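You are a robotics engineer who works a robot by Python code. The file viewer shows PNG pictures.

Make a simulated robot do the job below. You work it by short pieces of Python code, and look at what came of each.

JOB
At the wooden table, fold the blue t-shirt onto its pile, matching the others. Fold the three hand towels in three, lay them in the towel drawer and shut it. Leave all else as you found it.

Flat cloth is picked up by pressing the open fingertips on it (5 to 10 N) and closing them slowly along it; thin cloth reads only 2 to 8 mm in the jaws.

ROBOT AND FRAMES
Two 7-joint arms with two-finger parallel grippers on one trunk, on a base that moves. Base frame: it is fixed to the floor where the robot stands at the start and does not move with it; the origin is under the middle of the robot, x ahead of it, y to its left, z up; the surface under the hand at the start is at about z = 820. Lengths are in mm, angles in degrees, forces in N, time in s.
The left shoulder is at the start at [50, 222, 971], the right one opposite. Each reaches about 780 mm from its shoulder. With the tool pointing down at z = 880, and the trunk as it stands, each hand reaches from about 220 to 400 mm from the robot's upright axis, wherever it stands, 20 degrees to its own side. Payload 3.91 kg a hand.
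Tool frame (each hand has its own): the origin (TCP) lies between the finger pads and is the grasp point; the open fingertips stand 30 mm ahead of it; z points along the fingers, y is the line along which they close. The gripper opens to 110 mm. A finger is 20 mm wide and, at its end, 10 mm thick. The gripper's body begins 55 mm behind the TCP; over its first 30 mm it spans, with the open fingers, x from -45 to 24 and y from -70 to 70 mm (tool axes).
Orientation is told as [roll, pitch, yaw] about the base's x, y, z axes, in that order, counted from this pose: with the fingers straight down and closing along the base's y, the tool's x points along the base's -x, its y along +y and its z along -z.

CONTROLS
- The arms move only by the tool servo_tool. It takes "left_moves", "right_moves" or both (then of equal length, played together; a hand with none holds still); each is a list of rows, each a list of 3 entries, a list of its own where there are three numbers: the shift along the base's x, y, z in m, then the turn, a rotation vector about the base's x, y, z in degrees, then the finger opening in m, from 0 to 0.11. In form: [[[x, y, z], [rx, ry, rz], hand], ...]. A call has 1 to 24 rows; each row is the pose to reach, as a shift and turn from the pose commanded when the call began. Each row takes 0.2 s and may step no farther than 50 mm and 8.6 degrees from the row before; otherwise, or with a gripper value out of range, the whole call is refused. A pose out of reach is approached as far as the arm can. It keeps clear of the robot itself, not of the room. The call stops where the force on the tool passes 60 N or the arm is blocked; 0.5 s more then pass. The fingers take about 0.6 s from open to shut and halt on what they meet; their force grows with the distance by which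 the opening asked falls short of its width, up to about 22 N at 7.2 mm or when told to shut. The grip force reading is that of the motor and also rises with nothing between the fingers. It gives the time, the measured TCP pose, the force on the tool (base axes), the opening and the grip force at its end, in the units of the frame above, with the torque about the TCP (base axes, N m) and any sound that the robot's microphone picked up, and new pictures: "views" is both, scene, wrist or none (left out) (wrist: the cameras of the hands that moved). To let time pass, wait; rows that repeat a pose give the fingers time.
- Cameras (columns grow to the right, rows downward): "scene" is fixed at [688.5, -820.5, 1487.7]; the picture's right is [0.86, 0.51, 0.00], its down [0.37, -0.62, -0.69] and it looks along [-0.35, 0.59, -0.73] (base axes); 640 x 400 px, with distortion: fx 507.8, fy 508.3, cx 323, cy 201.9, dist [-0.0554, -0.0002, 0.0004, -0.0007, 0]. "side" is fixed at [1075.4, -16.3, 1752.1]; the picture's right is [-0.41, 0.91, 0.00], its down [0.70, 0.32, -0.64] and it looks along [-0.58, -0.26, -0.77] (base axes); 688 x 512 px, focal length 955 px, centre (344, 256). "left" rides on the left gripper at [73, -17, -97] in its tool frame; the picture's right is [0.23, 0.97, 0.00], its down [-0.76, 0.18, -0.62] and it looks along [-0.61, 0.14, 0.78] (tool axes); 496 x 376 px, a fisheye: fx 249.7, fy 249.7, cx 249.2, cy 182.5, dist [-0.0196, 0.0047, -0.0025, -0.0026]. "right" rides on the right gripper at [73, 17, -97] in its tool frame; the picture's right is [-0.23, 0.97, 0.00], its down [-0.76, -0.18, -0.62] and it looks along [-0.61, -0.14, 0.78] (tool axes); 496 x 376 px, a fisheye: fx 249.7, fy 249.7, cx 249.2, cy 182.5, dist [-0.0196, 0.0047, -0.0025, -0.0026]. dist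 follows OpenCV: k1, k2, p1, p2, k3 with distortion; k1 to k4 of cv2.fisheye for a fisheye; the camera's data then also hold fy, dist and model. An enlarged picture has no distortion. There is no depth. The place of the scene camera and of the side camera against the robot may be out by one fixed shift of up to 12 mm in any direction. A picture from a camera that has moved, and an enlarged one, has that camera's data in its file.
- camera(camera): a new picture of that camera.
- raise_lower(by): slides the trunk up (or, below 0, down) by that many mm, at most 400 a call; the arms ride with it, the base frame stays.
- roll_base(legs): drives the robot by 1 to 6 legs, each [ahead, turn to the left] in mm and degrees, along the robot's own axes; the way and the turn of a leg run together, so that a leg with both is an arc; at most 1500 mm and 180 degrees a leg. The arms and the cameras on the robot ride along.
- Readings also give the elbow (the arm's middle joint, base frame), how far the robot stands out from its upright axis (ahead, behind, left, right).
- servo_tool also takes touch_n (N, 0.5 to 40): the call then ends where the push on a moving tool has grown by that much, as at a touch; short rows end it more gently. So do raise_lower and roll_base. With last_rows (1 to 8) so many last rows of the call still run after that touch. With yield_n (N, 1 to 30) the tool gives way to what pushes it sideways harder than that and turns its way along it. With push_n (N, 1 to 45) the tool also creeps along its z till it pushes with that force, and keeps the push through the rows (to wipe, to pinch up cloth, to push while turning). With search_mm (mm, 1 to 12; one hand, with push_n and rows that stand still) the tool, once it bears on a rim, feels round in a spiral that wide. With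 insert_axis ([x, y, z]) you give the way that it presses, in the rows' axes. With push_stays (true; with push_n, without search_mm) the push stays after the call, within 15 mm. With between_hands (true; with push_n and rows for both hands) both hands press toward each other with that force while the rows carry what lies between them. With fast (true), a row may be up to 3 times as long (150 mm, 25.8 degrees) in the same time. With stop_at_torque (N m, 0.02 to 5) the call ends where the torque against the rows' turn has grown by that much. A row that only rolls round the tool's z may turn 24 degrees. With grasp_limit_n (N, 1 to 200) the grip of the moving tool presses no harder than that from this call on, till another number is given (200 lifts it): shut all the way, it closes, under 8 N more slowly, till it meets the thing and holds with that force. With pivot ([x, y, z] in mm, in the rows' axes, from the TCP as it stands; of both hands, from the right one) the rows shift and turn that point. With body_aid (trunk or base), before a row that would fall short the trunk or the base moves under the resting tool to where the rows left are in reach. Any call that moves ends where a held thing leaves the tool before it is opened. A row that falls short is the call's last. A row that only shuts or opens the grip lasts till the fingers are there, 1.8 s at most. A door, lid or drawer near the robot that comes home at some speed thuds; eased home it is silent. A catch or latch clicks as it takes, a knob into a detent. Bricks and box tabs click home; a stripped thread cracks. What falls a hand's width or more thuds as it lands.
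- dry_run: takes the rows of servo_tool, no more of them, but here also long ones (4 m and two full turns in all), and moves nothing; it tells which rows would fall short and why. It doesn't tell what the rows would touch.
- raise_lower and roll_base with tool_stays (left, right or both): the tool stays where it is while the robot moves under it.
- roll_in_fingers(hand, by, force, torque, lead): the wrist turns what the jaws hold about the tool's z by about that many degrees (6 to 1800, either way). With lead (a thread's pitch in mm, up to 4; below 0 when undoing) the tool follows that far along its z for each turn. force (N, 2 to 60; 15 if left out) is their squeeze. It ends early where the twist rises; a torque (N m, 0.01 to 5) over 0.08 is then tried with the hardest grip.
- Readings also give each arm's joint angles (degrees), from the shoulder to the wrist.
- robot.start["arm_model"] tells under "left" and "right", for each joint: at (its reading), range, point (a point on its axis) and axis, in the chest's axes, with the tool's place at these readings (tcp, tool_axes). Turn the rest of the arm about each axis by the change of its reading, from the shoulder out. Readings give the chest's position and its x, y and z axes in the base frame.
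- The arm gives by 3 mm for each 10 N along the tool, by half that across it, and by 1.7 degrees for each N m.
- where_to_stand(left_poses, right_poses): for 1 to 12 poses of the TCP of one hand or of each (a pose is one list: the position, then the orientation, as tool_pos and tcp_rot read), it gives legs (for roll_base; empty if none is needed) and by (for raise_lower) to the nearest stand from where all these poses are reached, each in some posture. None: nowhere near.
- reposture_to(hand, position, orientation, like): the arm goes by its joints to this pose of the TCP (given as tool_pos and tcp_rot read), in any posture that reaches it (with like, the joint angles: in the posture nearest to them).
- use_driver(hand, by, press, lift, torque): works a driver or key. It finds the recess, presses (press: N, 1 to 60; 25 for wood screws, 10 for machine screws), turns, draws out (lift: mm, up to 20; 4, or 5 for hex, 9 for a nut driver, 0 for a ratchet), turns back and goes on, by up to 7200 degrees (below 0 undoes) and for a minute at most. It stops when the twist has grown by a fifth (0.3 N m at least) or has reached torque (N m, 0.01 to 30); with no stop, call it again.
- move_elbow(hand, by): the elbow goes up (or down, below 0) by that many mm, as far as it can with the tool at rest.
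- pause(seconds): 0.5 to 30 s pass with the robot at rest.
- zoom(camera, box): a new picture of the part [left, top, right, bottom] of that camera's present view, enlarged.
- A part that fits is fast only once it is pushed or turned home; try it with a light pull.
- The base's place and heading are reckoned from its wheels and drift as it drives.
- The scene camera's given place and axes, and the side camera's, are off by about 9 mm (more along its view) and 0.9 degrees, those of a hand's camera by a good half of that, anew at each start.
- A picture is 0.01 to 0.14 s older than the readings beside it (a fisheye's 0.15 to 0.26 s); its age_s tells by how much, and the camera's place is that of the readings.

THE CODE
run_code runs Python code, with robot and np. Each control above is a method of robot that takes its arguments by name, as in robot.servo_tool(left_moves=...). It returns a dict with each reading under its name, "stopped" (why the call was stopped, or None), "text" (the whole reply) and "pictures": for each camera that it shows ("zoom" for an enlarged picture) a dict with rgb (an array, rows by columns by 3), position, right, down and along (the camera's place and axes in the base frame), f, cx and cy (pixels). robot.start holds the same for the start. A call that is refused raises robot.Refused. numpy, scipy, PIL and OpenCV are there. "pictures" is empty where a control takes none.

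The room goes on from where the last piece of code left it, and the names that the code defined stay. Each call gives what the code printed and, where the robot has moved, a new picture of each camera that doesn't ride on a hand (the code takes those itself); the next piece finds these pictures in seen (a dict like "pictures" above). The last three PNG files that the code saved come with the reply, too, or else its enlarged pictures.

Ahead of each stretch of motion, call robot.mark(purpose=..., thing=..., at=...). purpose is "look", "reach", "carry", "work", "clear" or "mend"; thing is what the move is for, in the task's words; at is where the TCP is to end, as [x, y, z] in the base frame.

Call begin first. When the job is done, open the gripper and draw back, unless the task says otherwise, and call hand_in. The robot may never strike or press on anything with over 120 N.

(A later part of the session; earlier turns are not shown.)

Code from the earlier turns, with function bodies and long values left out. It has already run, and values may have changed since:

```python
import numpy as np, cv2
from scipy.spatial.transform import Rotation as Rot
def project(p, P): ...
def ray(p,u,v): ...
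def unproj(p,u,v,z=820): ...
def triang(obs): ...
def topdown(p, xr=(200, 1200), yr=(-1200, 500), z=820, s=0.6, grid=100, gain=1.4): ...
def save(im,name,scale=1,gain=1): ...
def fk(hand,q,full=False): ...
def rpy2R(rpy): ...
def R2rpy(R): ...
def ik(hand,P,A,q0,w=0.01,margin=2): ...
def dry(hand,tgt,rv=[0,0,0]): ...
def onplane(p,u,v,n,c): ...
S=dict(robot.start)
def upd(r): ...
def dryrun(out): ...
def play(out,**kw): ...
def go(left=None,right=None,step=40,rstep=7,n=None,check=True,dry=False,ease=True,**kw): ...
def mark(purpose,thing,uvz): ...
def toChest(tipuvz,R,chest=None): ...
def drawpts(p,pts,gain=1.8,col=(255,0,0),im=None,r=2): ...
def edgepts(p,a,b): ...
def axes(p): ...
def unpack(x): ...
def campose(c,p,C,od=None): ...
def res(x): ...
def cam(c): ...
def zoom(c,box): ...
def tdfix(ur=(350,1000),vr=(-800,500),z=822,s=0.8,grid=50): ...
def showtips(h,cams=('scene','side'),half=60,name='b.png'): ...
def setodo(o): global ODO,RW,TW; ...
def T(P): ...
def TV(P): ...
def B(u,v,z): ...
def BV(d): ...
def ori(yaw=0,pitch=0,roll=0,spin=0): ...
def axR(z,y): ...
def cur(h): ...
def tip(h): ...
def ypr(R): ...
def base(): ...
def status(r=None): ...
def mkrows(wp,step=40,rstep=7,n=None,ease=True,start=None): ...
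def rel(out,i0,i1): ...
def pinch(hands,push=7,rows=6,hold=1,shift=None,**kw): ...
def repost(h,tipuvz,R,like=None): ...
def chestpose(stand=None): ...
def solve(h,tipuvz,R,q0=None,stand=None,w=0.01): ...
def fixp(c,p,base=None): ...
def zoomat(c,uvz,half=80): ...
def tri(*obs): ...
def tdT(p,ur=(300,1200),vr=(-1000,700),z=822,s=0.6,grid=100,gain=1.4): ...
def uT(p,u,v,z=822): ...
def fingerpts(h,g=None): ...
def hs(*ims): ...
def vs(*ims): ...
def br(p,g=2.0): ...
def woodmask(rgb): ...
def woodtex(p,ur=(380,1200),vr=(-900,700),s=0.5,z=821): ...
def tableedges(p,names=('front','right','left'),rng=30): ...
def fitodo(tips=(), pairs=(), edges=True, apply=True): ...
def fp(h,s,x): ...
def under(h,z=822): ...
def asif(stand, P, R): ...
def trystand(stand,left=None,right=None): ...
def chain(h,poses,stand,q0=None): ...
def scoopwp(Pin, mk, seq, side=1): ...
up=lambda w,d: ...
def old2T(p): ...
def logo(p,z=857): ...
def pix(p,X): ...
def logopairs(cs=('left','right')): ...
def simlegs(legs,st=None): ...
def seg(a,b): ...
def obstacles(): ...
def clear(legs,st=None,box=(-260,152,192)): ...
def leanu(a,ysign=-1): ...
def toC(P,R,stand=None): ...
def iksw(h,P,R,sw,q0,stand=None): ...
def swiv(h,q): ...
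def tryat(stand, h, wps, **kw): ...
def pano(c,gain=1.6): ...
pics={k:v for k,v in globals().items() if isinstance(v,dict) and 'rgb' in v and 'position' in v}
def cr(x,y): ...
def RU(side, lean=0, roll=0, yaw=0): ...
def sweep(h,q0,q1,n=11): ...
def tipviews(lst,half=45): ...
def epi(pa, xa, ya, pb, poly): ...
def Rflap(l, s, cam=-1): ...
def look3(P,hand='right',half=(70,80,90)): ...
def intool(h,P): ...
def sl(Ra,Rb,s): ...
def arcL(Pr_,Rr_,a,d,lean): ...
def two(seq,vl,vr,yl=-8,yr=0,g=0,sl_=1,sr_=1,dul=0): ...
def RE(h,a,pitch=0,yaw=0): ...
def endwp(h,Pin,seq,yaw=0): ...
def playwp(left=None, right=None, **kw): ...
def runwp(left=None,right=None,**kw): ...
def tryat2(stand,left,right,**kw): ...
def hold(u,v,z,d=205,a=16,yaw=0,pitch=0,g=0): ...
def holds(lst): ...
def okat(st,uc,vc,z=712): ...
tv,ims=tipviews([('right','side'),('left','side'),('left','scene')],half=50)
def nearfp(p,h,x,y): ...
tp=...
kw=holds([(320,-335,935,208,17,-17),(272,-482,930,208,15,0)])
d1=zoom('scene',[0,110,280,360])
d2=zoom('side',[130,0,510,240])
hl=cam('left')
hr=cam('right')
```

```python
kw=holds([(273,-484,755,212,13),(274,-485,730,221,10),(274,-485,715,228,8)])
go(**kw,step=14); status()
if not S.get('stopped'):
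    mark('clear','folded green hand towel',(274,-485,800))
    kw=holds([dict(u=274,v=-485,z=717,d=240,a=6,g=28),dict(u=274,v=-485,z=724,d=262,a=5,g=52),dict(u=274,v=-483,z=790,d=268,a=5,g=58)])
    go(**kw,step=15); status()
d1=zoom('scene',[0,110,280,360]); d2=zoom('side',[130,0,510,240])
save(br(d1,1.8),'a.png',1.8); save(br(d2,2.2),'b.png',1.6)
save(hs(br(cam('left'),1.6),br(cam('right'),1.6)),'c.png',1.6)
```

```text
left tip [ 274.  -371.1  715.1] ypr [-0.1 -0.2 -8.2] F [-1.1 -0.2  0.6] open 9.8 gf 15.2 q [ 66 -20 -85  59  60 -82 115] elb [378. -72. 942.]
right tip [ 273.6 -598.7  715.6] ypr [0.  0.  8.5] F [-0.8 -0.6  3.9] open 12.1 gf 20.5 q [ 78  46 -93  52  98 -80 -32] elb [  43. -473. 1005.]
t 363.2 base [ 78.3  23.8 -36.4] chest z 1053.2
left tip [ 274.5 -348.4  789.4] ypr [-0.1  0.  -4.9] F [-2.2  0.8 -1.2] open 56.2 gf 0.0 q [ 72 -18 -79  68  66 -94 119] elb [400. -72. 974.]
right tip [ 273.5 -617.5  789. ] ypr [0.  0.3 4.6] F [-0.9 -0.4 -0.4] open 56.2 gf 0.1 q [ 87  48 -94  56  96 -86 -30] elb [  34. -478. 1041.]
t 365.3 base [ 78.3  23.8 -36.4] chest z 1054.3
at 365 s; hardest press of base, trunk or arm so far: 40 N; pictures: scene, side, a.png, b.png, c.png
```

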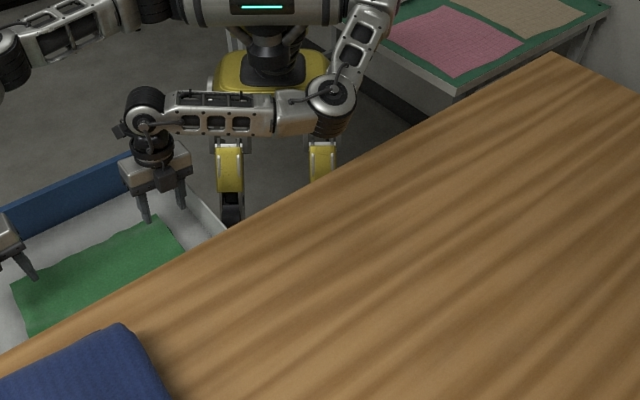

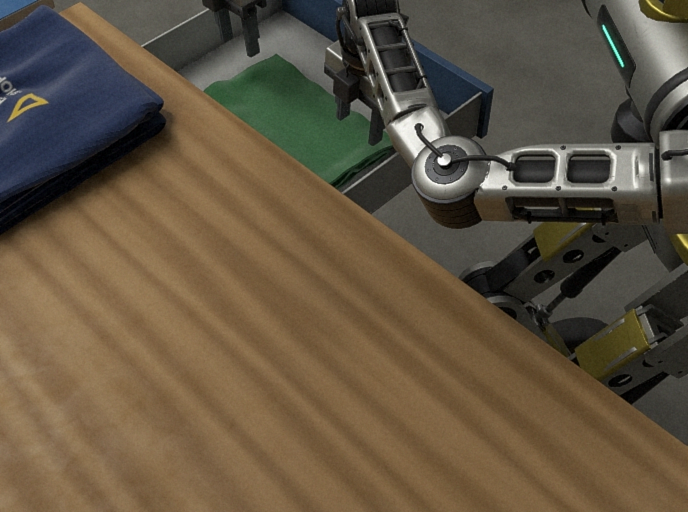

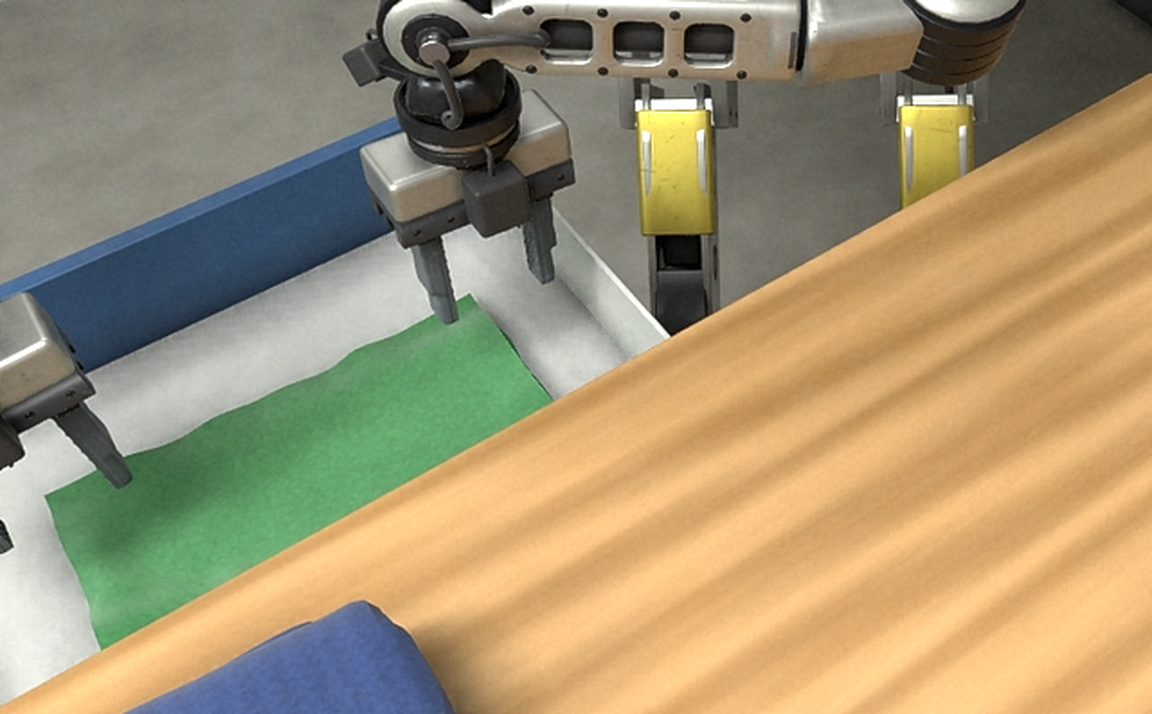

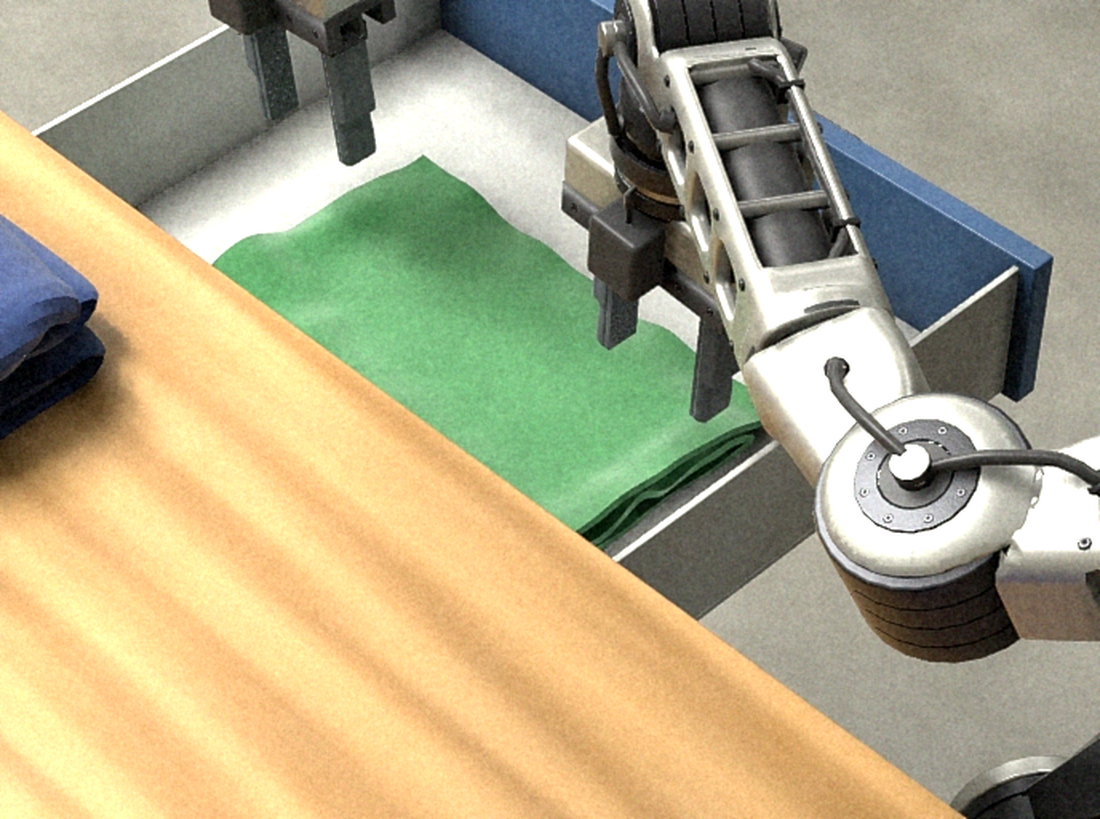

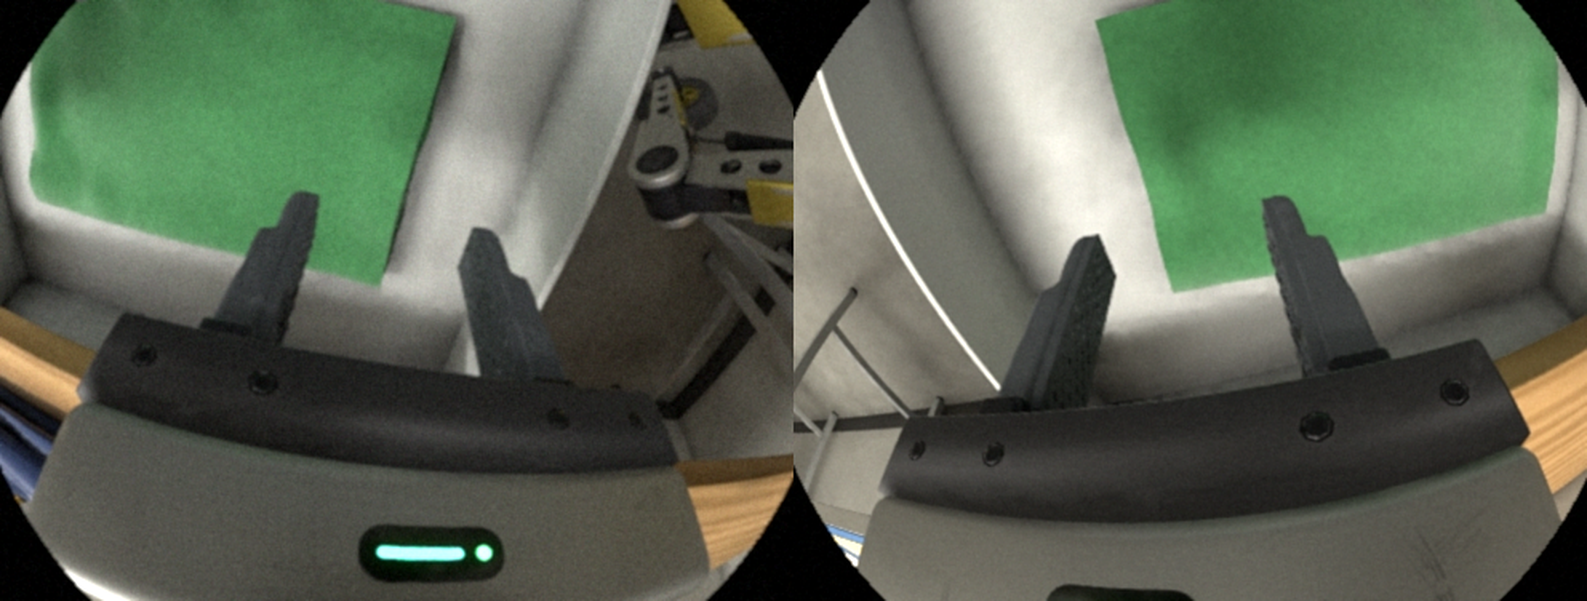

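```python
u1=zoom('left',[340,130,496,330]); u2=zoom('right',[0,110,150,330])
save(np.rot90(br(u1,5),2).copy(),'a.png',2.2); save(np.rot90(br(u2,2),2).copy(),'b.png',2.2)
save(hs(tdT(cam('left'),(150,420),(-680,-280),718,2,50,1.5),tdT(cam('right'),(150,420),(-680,-280),718,2,50,1.5)),'c.png')
```

```text
at 365 s; hardest press of base, trunk or arm so far: 40 N; pictures: a.png, b.png, c.png
```

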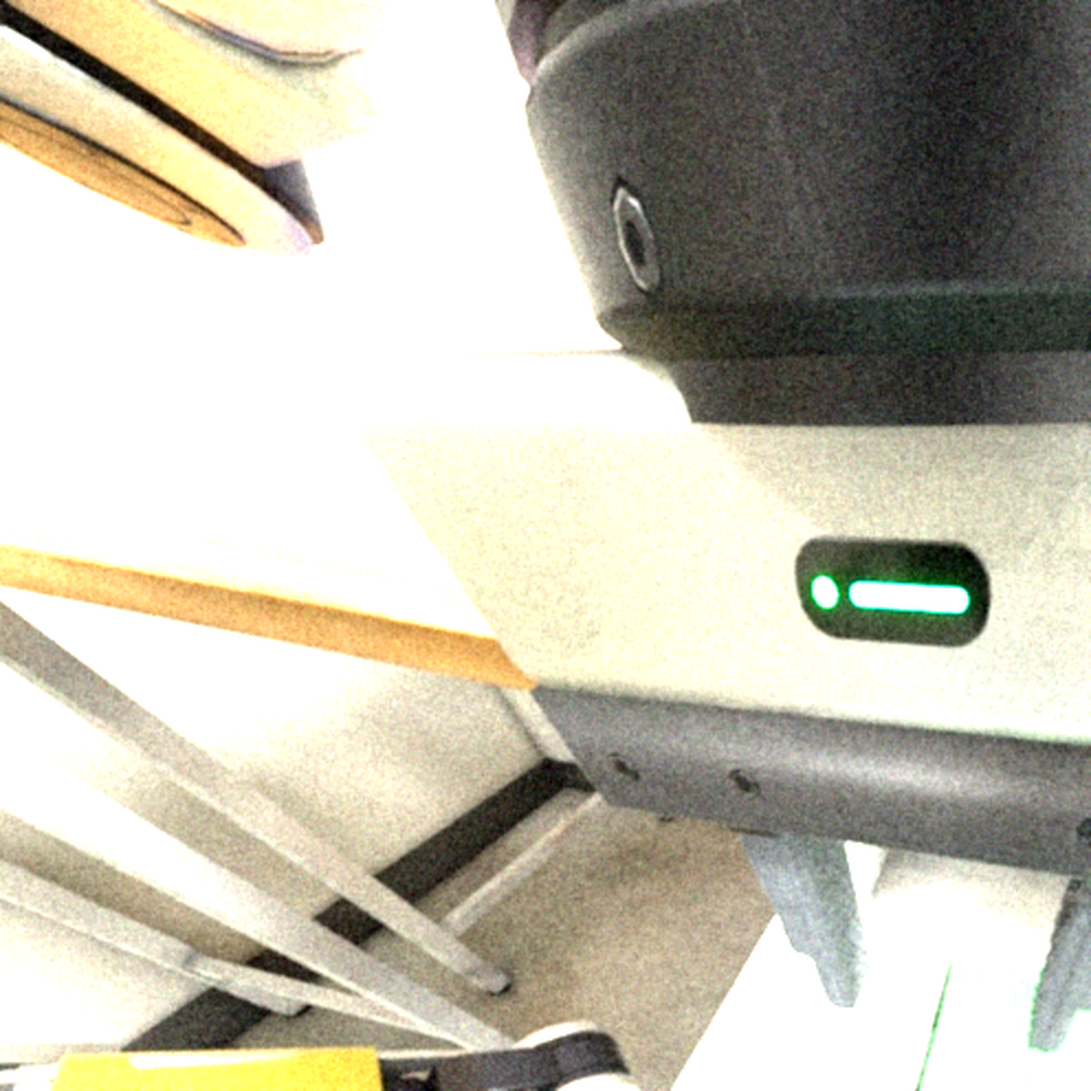

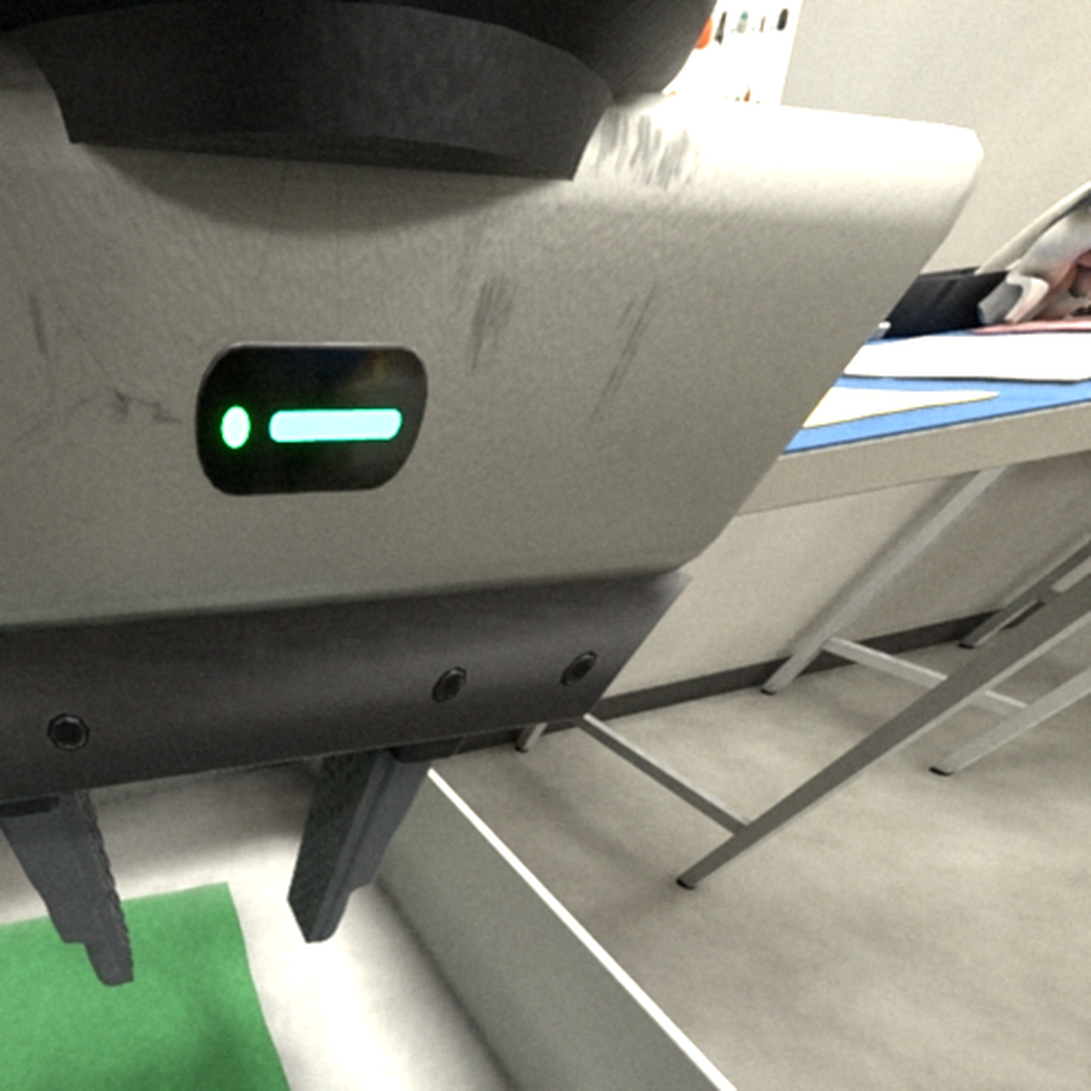

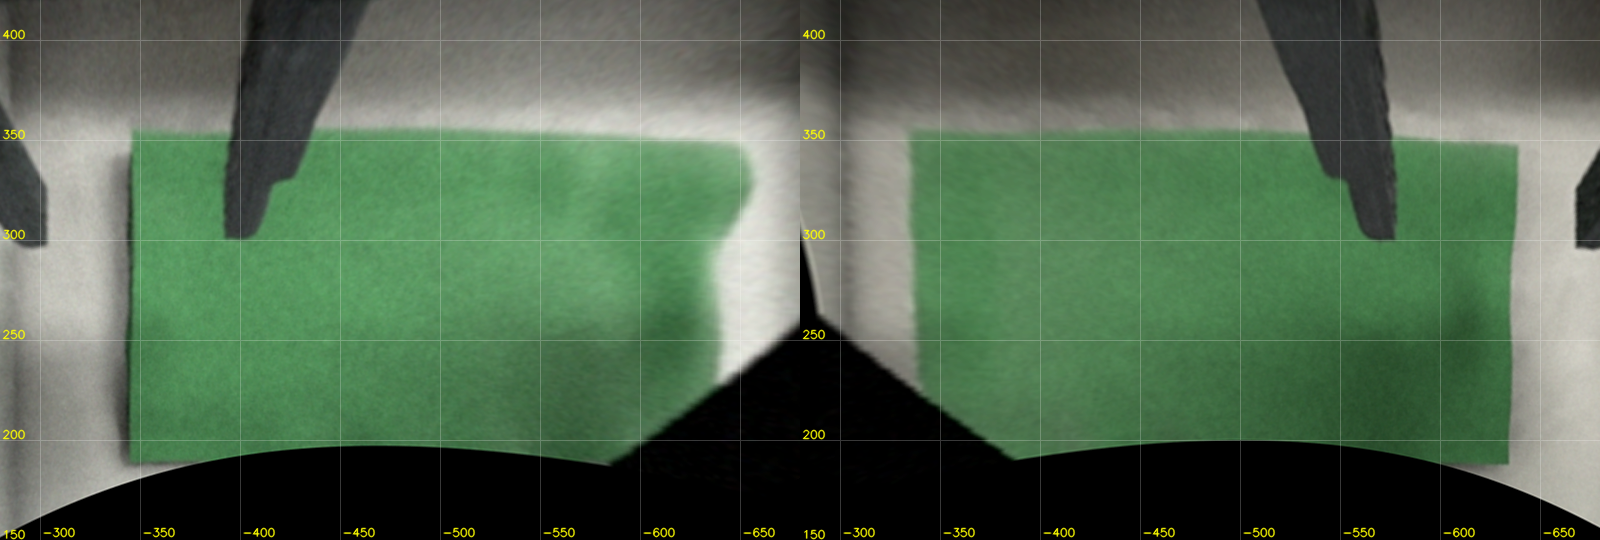

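```python
X=(496-1-1050/2.2, 496-1-270/2.2); d=ray(u2,*X); print(d)
pr=cam('right')
o=np.array(u2['position']); dd=d[1] if isinstance(d,tuple) else d
print(np.round(project(pr,np.array([o+dd*1500])),0).T)
for i,box in enumerate(([0,250,90,340],[0,220,140,376])):
    u3=zoom('right',box); save(np.rot90(br(u3,1.3),2).copy(),'ab'[i]+'.png',2.2)
```

```text
[ 0.5 -0.9 -0. ]
[[ 16. 351.   1.]]
at 365 s; hardest press of base, trunk or arm so far: 40 N; pictures: a.png, b.png
```

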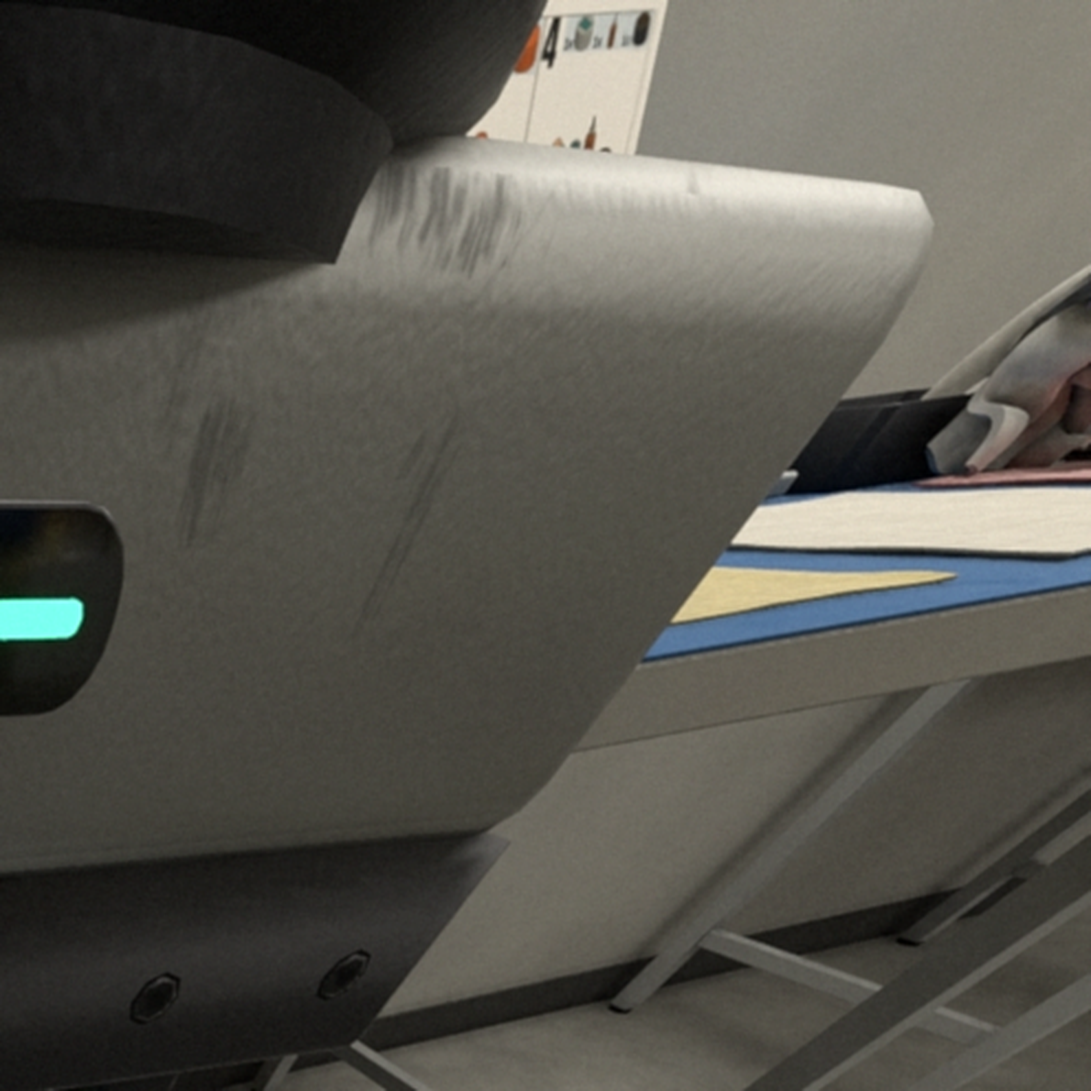

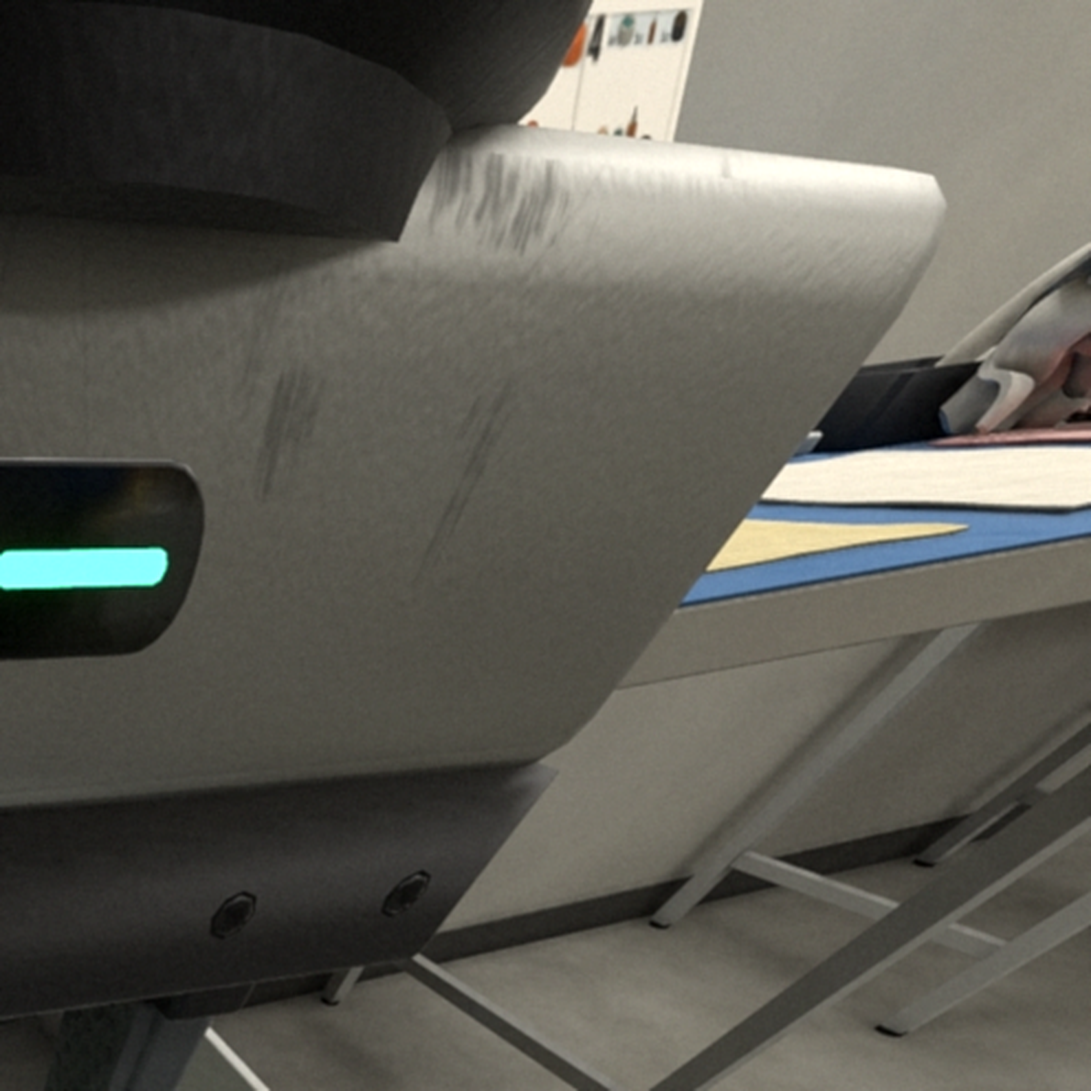

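```python
ims=[]
for box in ([0,325,50,375],[0,340,20,360],[0,300,76,376]):
    try:
        u3=zoom('right',box); ims.append(np.rot90(br(u3,1.5),2).copy()); print(box,round(u3['f']),np.round(u3['along'],2),u3['cx'],u3['cy'])
    except Exception as e: print(box,e)
save(hs(*ims),'a.png',1.2)
im=np.rot90(br(pics['pS'],1.6),2)[90:200,400:496].copy(); save(im,'b.png',8)
```

```text
[0, 325, 50, 375] 401 [ 0.6 -0.1 -0.8] 860.2 -364.6
[0, 340, 20, 360] the op, or a key or number that it needs
[0, 300, 76, 376] 329 [ 0.6 -0.1 -0.8] 706.1 -210.5
at 365 s; hardest press of base, trunk or arm so far: 40 N; pictures: a.png, b.png
```

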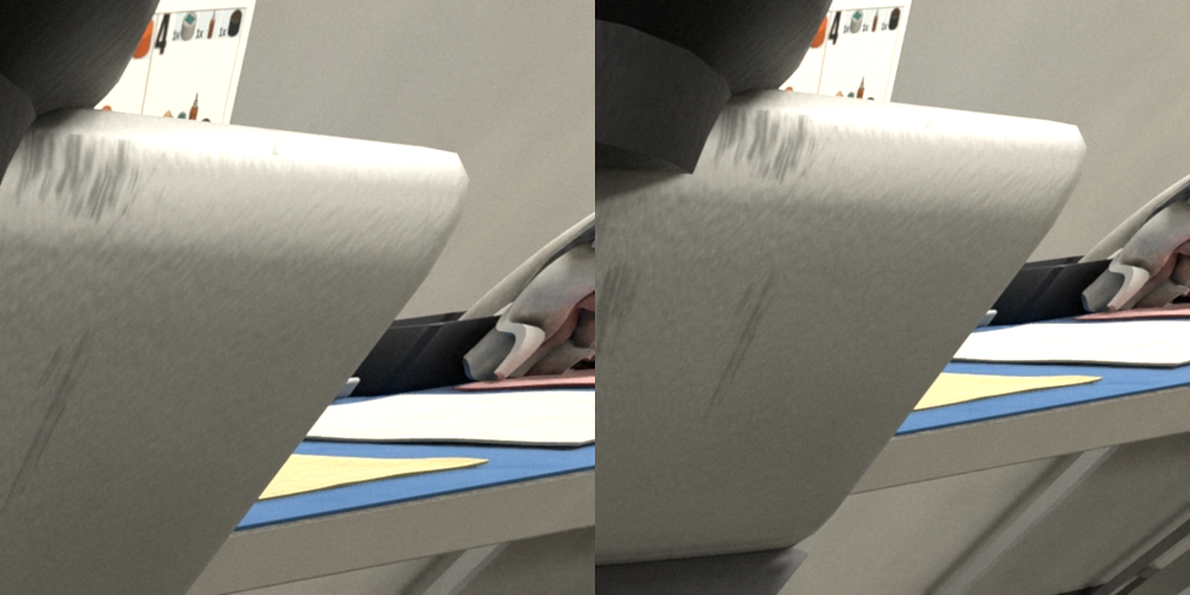

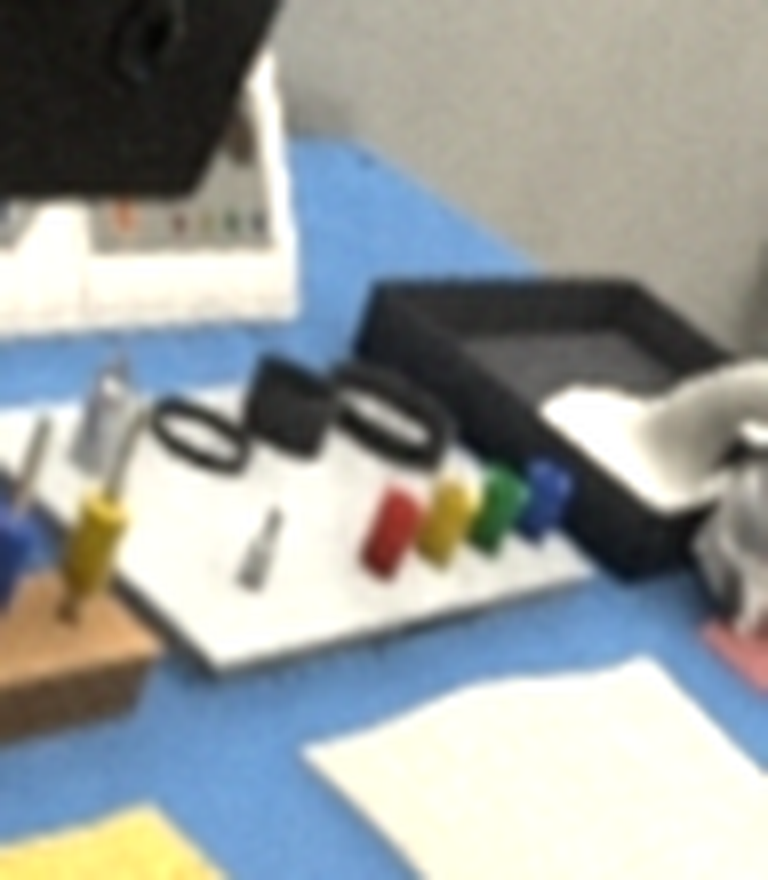

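```python
u3=zoom('right',[0,325,50,375])
a=(495-(400+715/8),375-(90+560/8)); b=(495-470/1.2,495-365/1.2)
print(tri((pics['pS'],*a),(u3,*b)))
for nm,(x,y) in dict(trayFL=(625,578),trayBL=(355,350),tableBR=(350,140),tableR=(540,275),white=(305,748),white2=(650,657),red=(705,630)).items():
    print(nm,np.round(uT(pics['pS'],495-(400+x/8),375-(90+y/8),832)))
save(hs(tdT(pics['pS'],(200,1400),(-2300,-800),832,0.55,100,1.5),tdT(pics['pR'],(200,1400),(-2300,-800),832,0.55,100,1.5)),'a.png',1)
```

```text
(array([  743.7, -1598.5,   864.5]), array([6.2, 6.2]))
trayFL [  777. -1601.   832.]
trayBL [  960. -1605.   832.]
tableBR [ 1200. -1935.   832.]
tableR [ 1025. -1925.   832.]
white [  743. -1288.   832.]
white2 [  733. -1551.   832.]
red [  736. -1623.   832.]
at 365 s; hardest press of base, trunk or arm so far: 40 N; pictures: a.png
```

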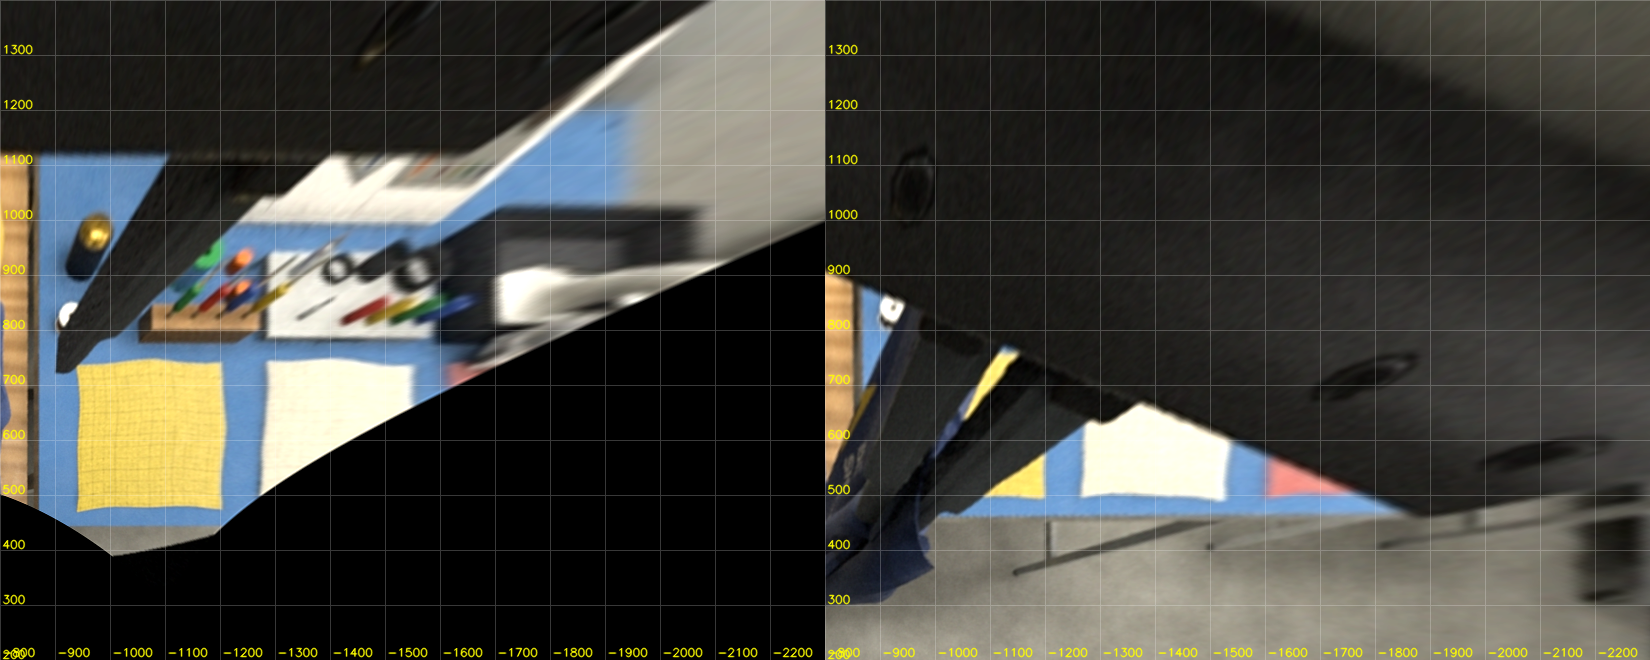

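```python
k1=zoom('side',[440,180,688,440]); k2=zoom('left',[380,20,496,170]); k3=zoom('scene',[180,40,380,240])
save(br(k1,2.4),'a.png',1.6); save(br(k2,3),'b.png',1.8); save(br(k3,2),'c.png',1.6)
print(obstacles().keys() if isinstance(obstacles(),dict) else type(obstacles()))
o=obstacles()
for k,v in o.items(): v=np.array(v); print(k,np.round(v.min(0)),np.round(v.max(0)))
print(S['stands out'])
```

```text
dict_keys(['handle', 'drawer', 'rail', 'green', 'blue', 'legR'])
handle [  20. -580.] [  20. -430.]
drawer [  59. -775.] [ 460. -235.]
rail [ 462. -847.] [470. 680.]
green [-900.  325.] [380. 325.]
blue [  430. -2000.] [ 430. -880.]
legR [ 420. -845.] [ 420. -800.]
[600.0, 290.0, 290.0, 490.0]
at 365 s; hardest press of base, trunk or arm so far: 40 N; pictures: a.png, b.png, c.png
```

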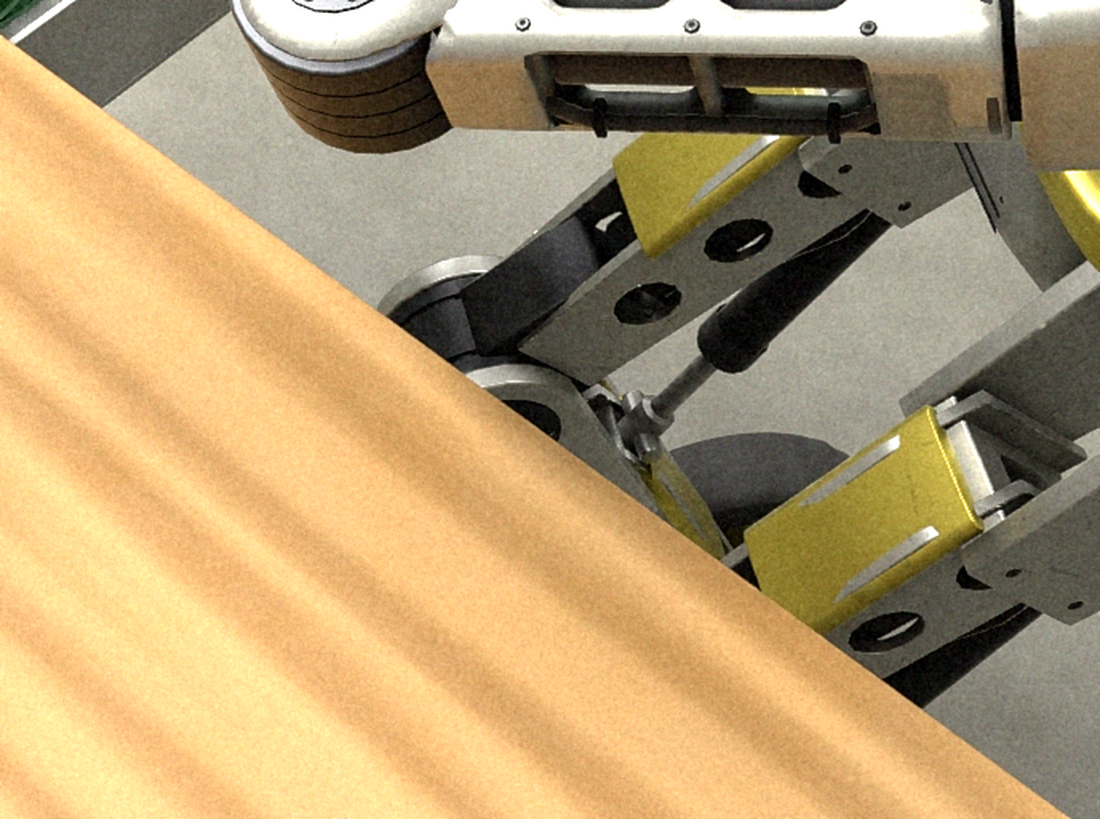

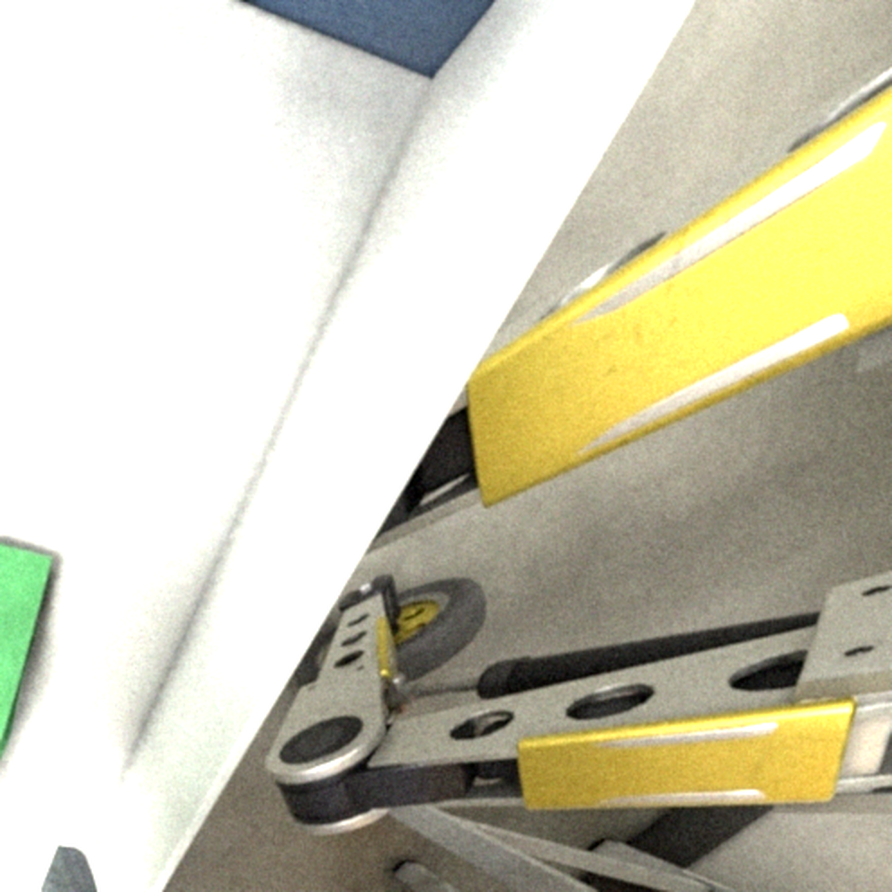

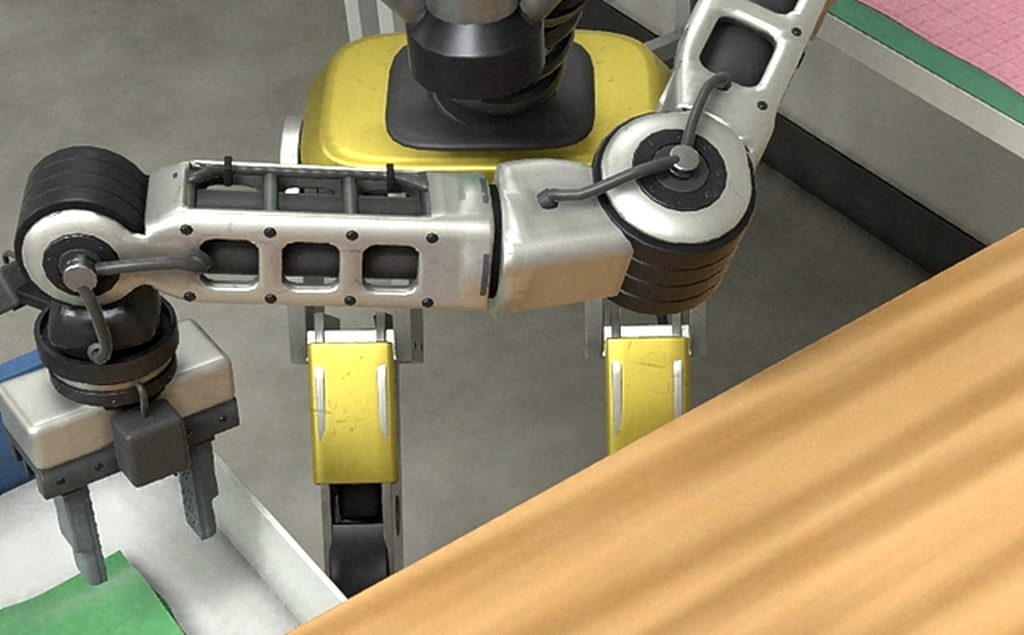

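```python
def relp(x,y,z,R,st=None):
    b=base() if st is None else st; Rz=Rot.from_euler('z',b[2],degrees=True).as_matrix()
    return Rz@np.array([x,y,0.])+[b[0],b[1],z],Rz@R
pl_,Rl_=relp(390,190,990,ori(0,-10)); pr_,Rr_=relp(450,-330,975,ori(-5,-30))
wl=[((280,-330,880),ori(-5,-3),58),(pl_,Rl_,56)]; wr=[((272,-600,880),ori(-10,-10),58),(pr_,Rr_,50)]
print(np.round(pl_),np.round(pr_))
mark('clear','folded green hand towel',pr_)
go(left=wl,right=wr,step=42); status()
w1=zoomat('right',(780,-1720,870),45); save(np.rot90(br(w1,1.5),2).copy(),'a.png',2.2)
save(np.rot90(br(cam('right'),1.6),2).copy(),'b.png',2.2)
```

```text
[505. -55. 990.] [ 245. -509.  975.]
left tip [504.5 -54.7 989.5] ypr [-36.1  -9.9  -0.2] F [-1.7  1.2  0. ] open 56.2 gf 0.0 q [ 107   51  -78  117  102 -103   68] elb [ 536.  236. 1116.]
right tip [ 245.1 -509.   975. ] ypr [-41.2 -30.4   0.3] F [-0.6 -1.  -0.6] open 50.3 gf 0.1 q [107  77 -86 120  82 -86  48] elb [-114. -463. 1081.]
t 369.0 base [ 78.3  23.8 -36.4] chest z 1053.4
at 369 s; hardest press of base, trunk or arm so far: 40 N; pictures: scene, side, a.png, b.png
```

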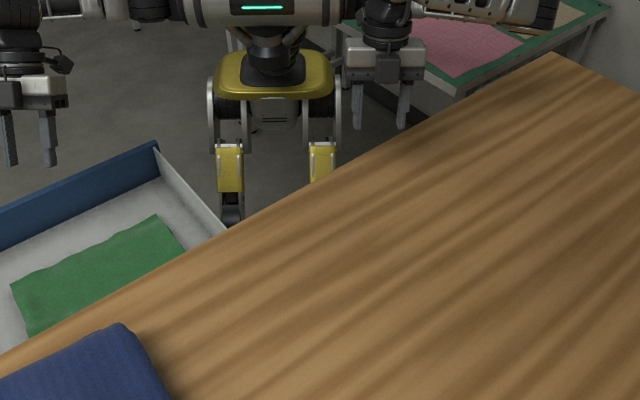

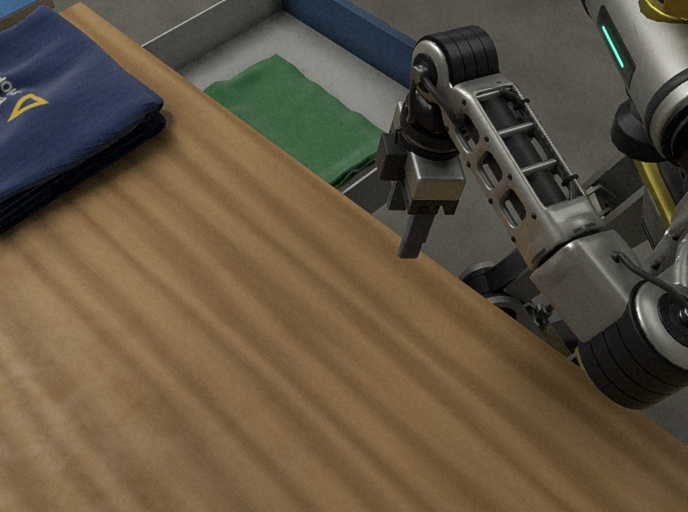

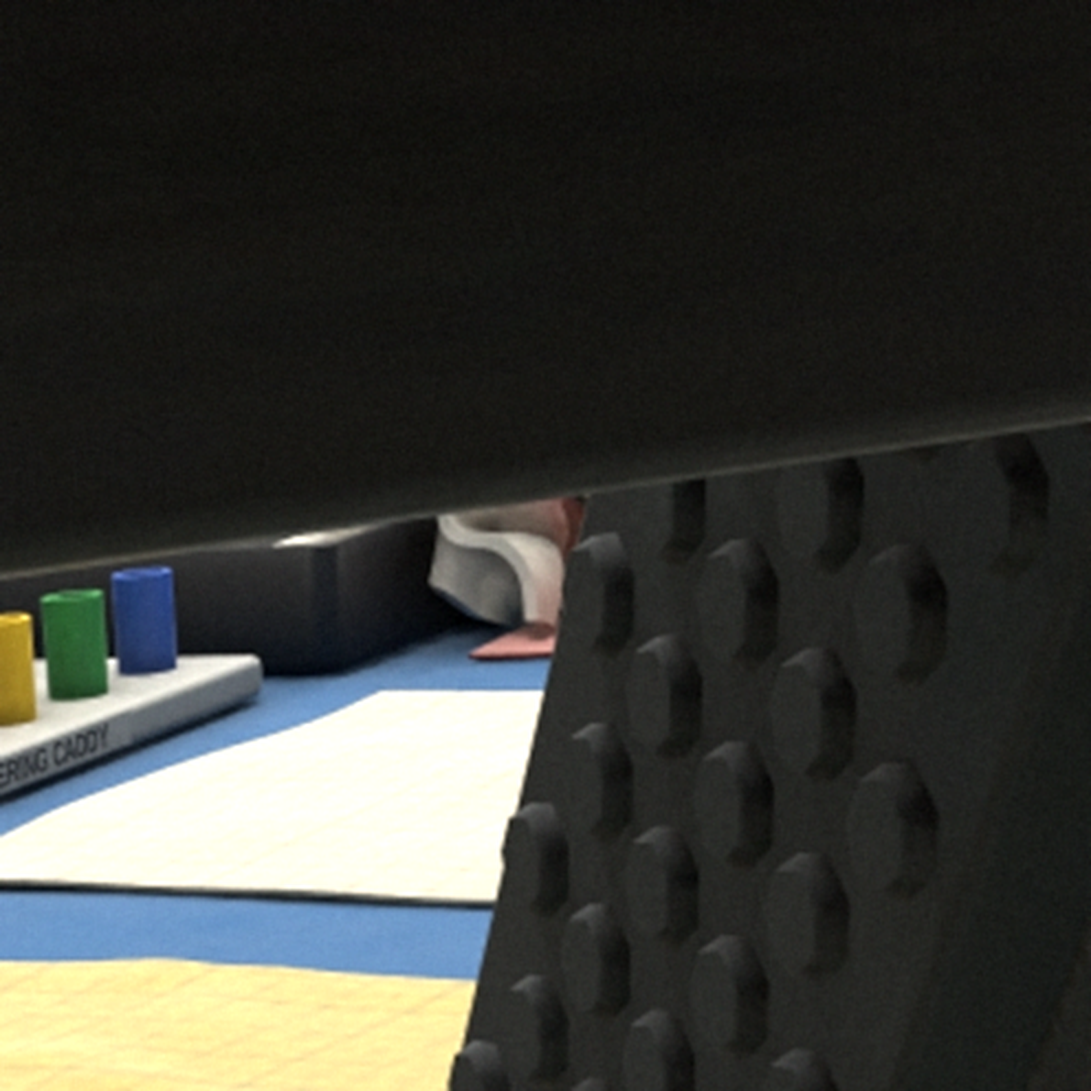

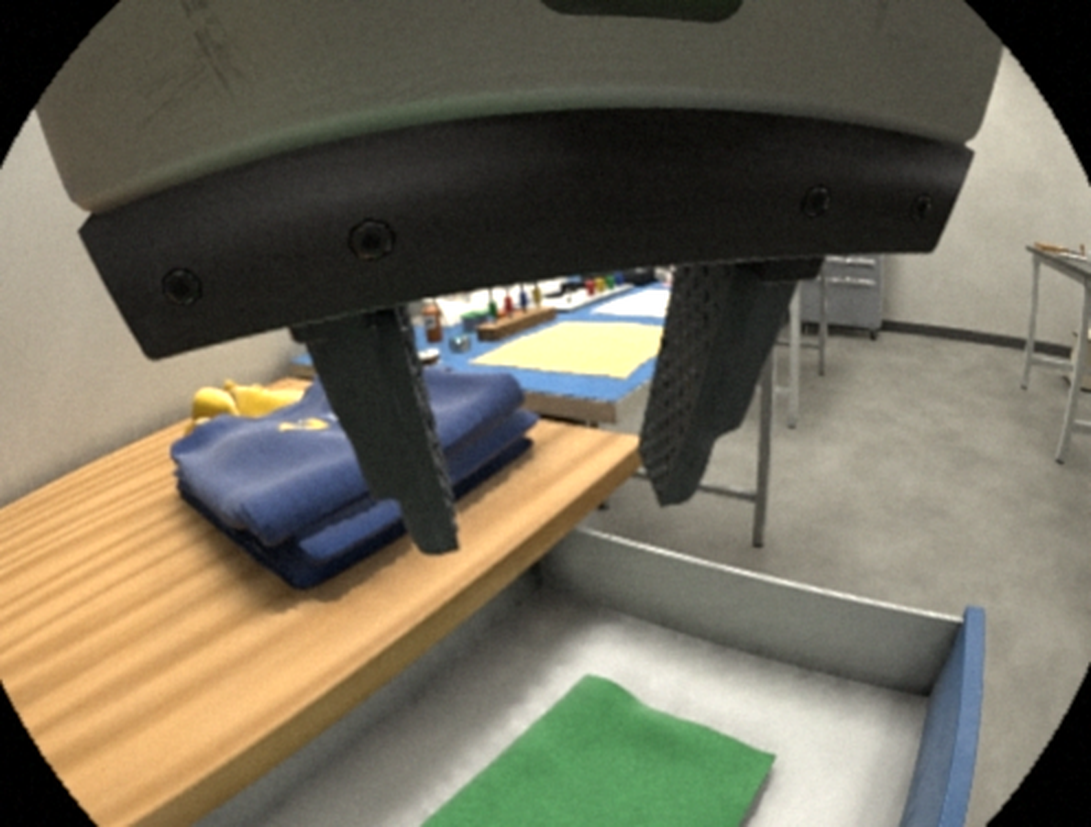

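```python
pl=cam('left'); print(np.round(project(pl,np.array([[780,-1720,870.]]))).T)
w2=zoom('left',[0,190,130,330]); save(np.rot90(br(w2,1.5),2).copy(),'a.png',2.2)
w3=zoom('right',[0,160,140,330]); save(np.rot90(br(w3,1.5),2).copy(),'b.png',2.2)
```

```text
[[ 13. 257.   1.]]
at 369 s; hardest press of base, trunk or arm so far: 40 N; pictures: a.png, b.png
```

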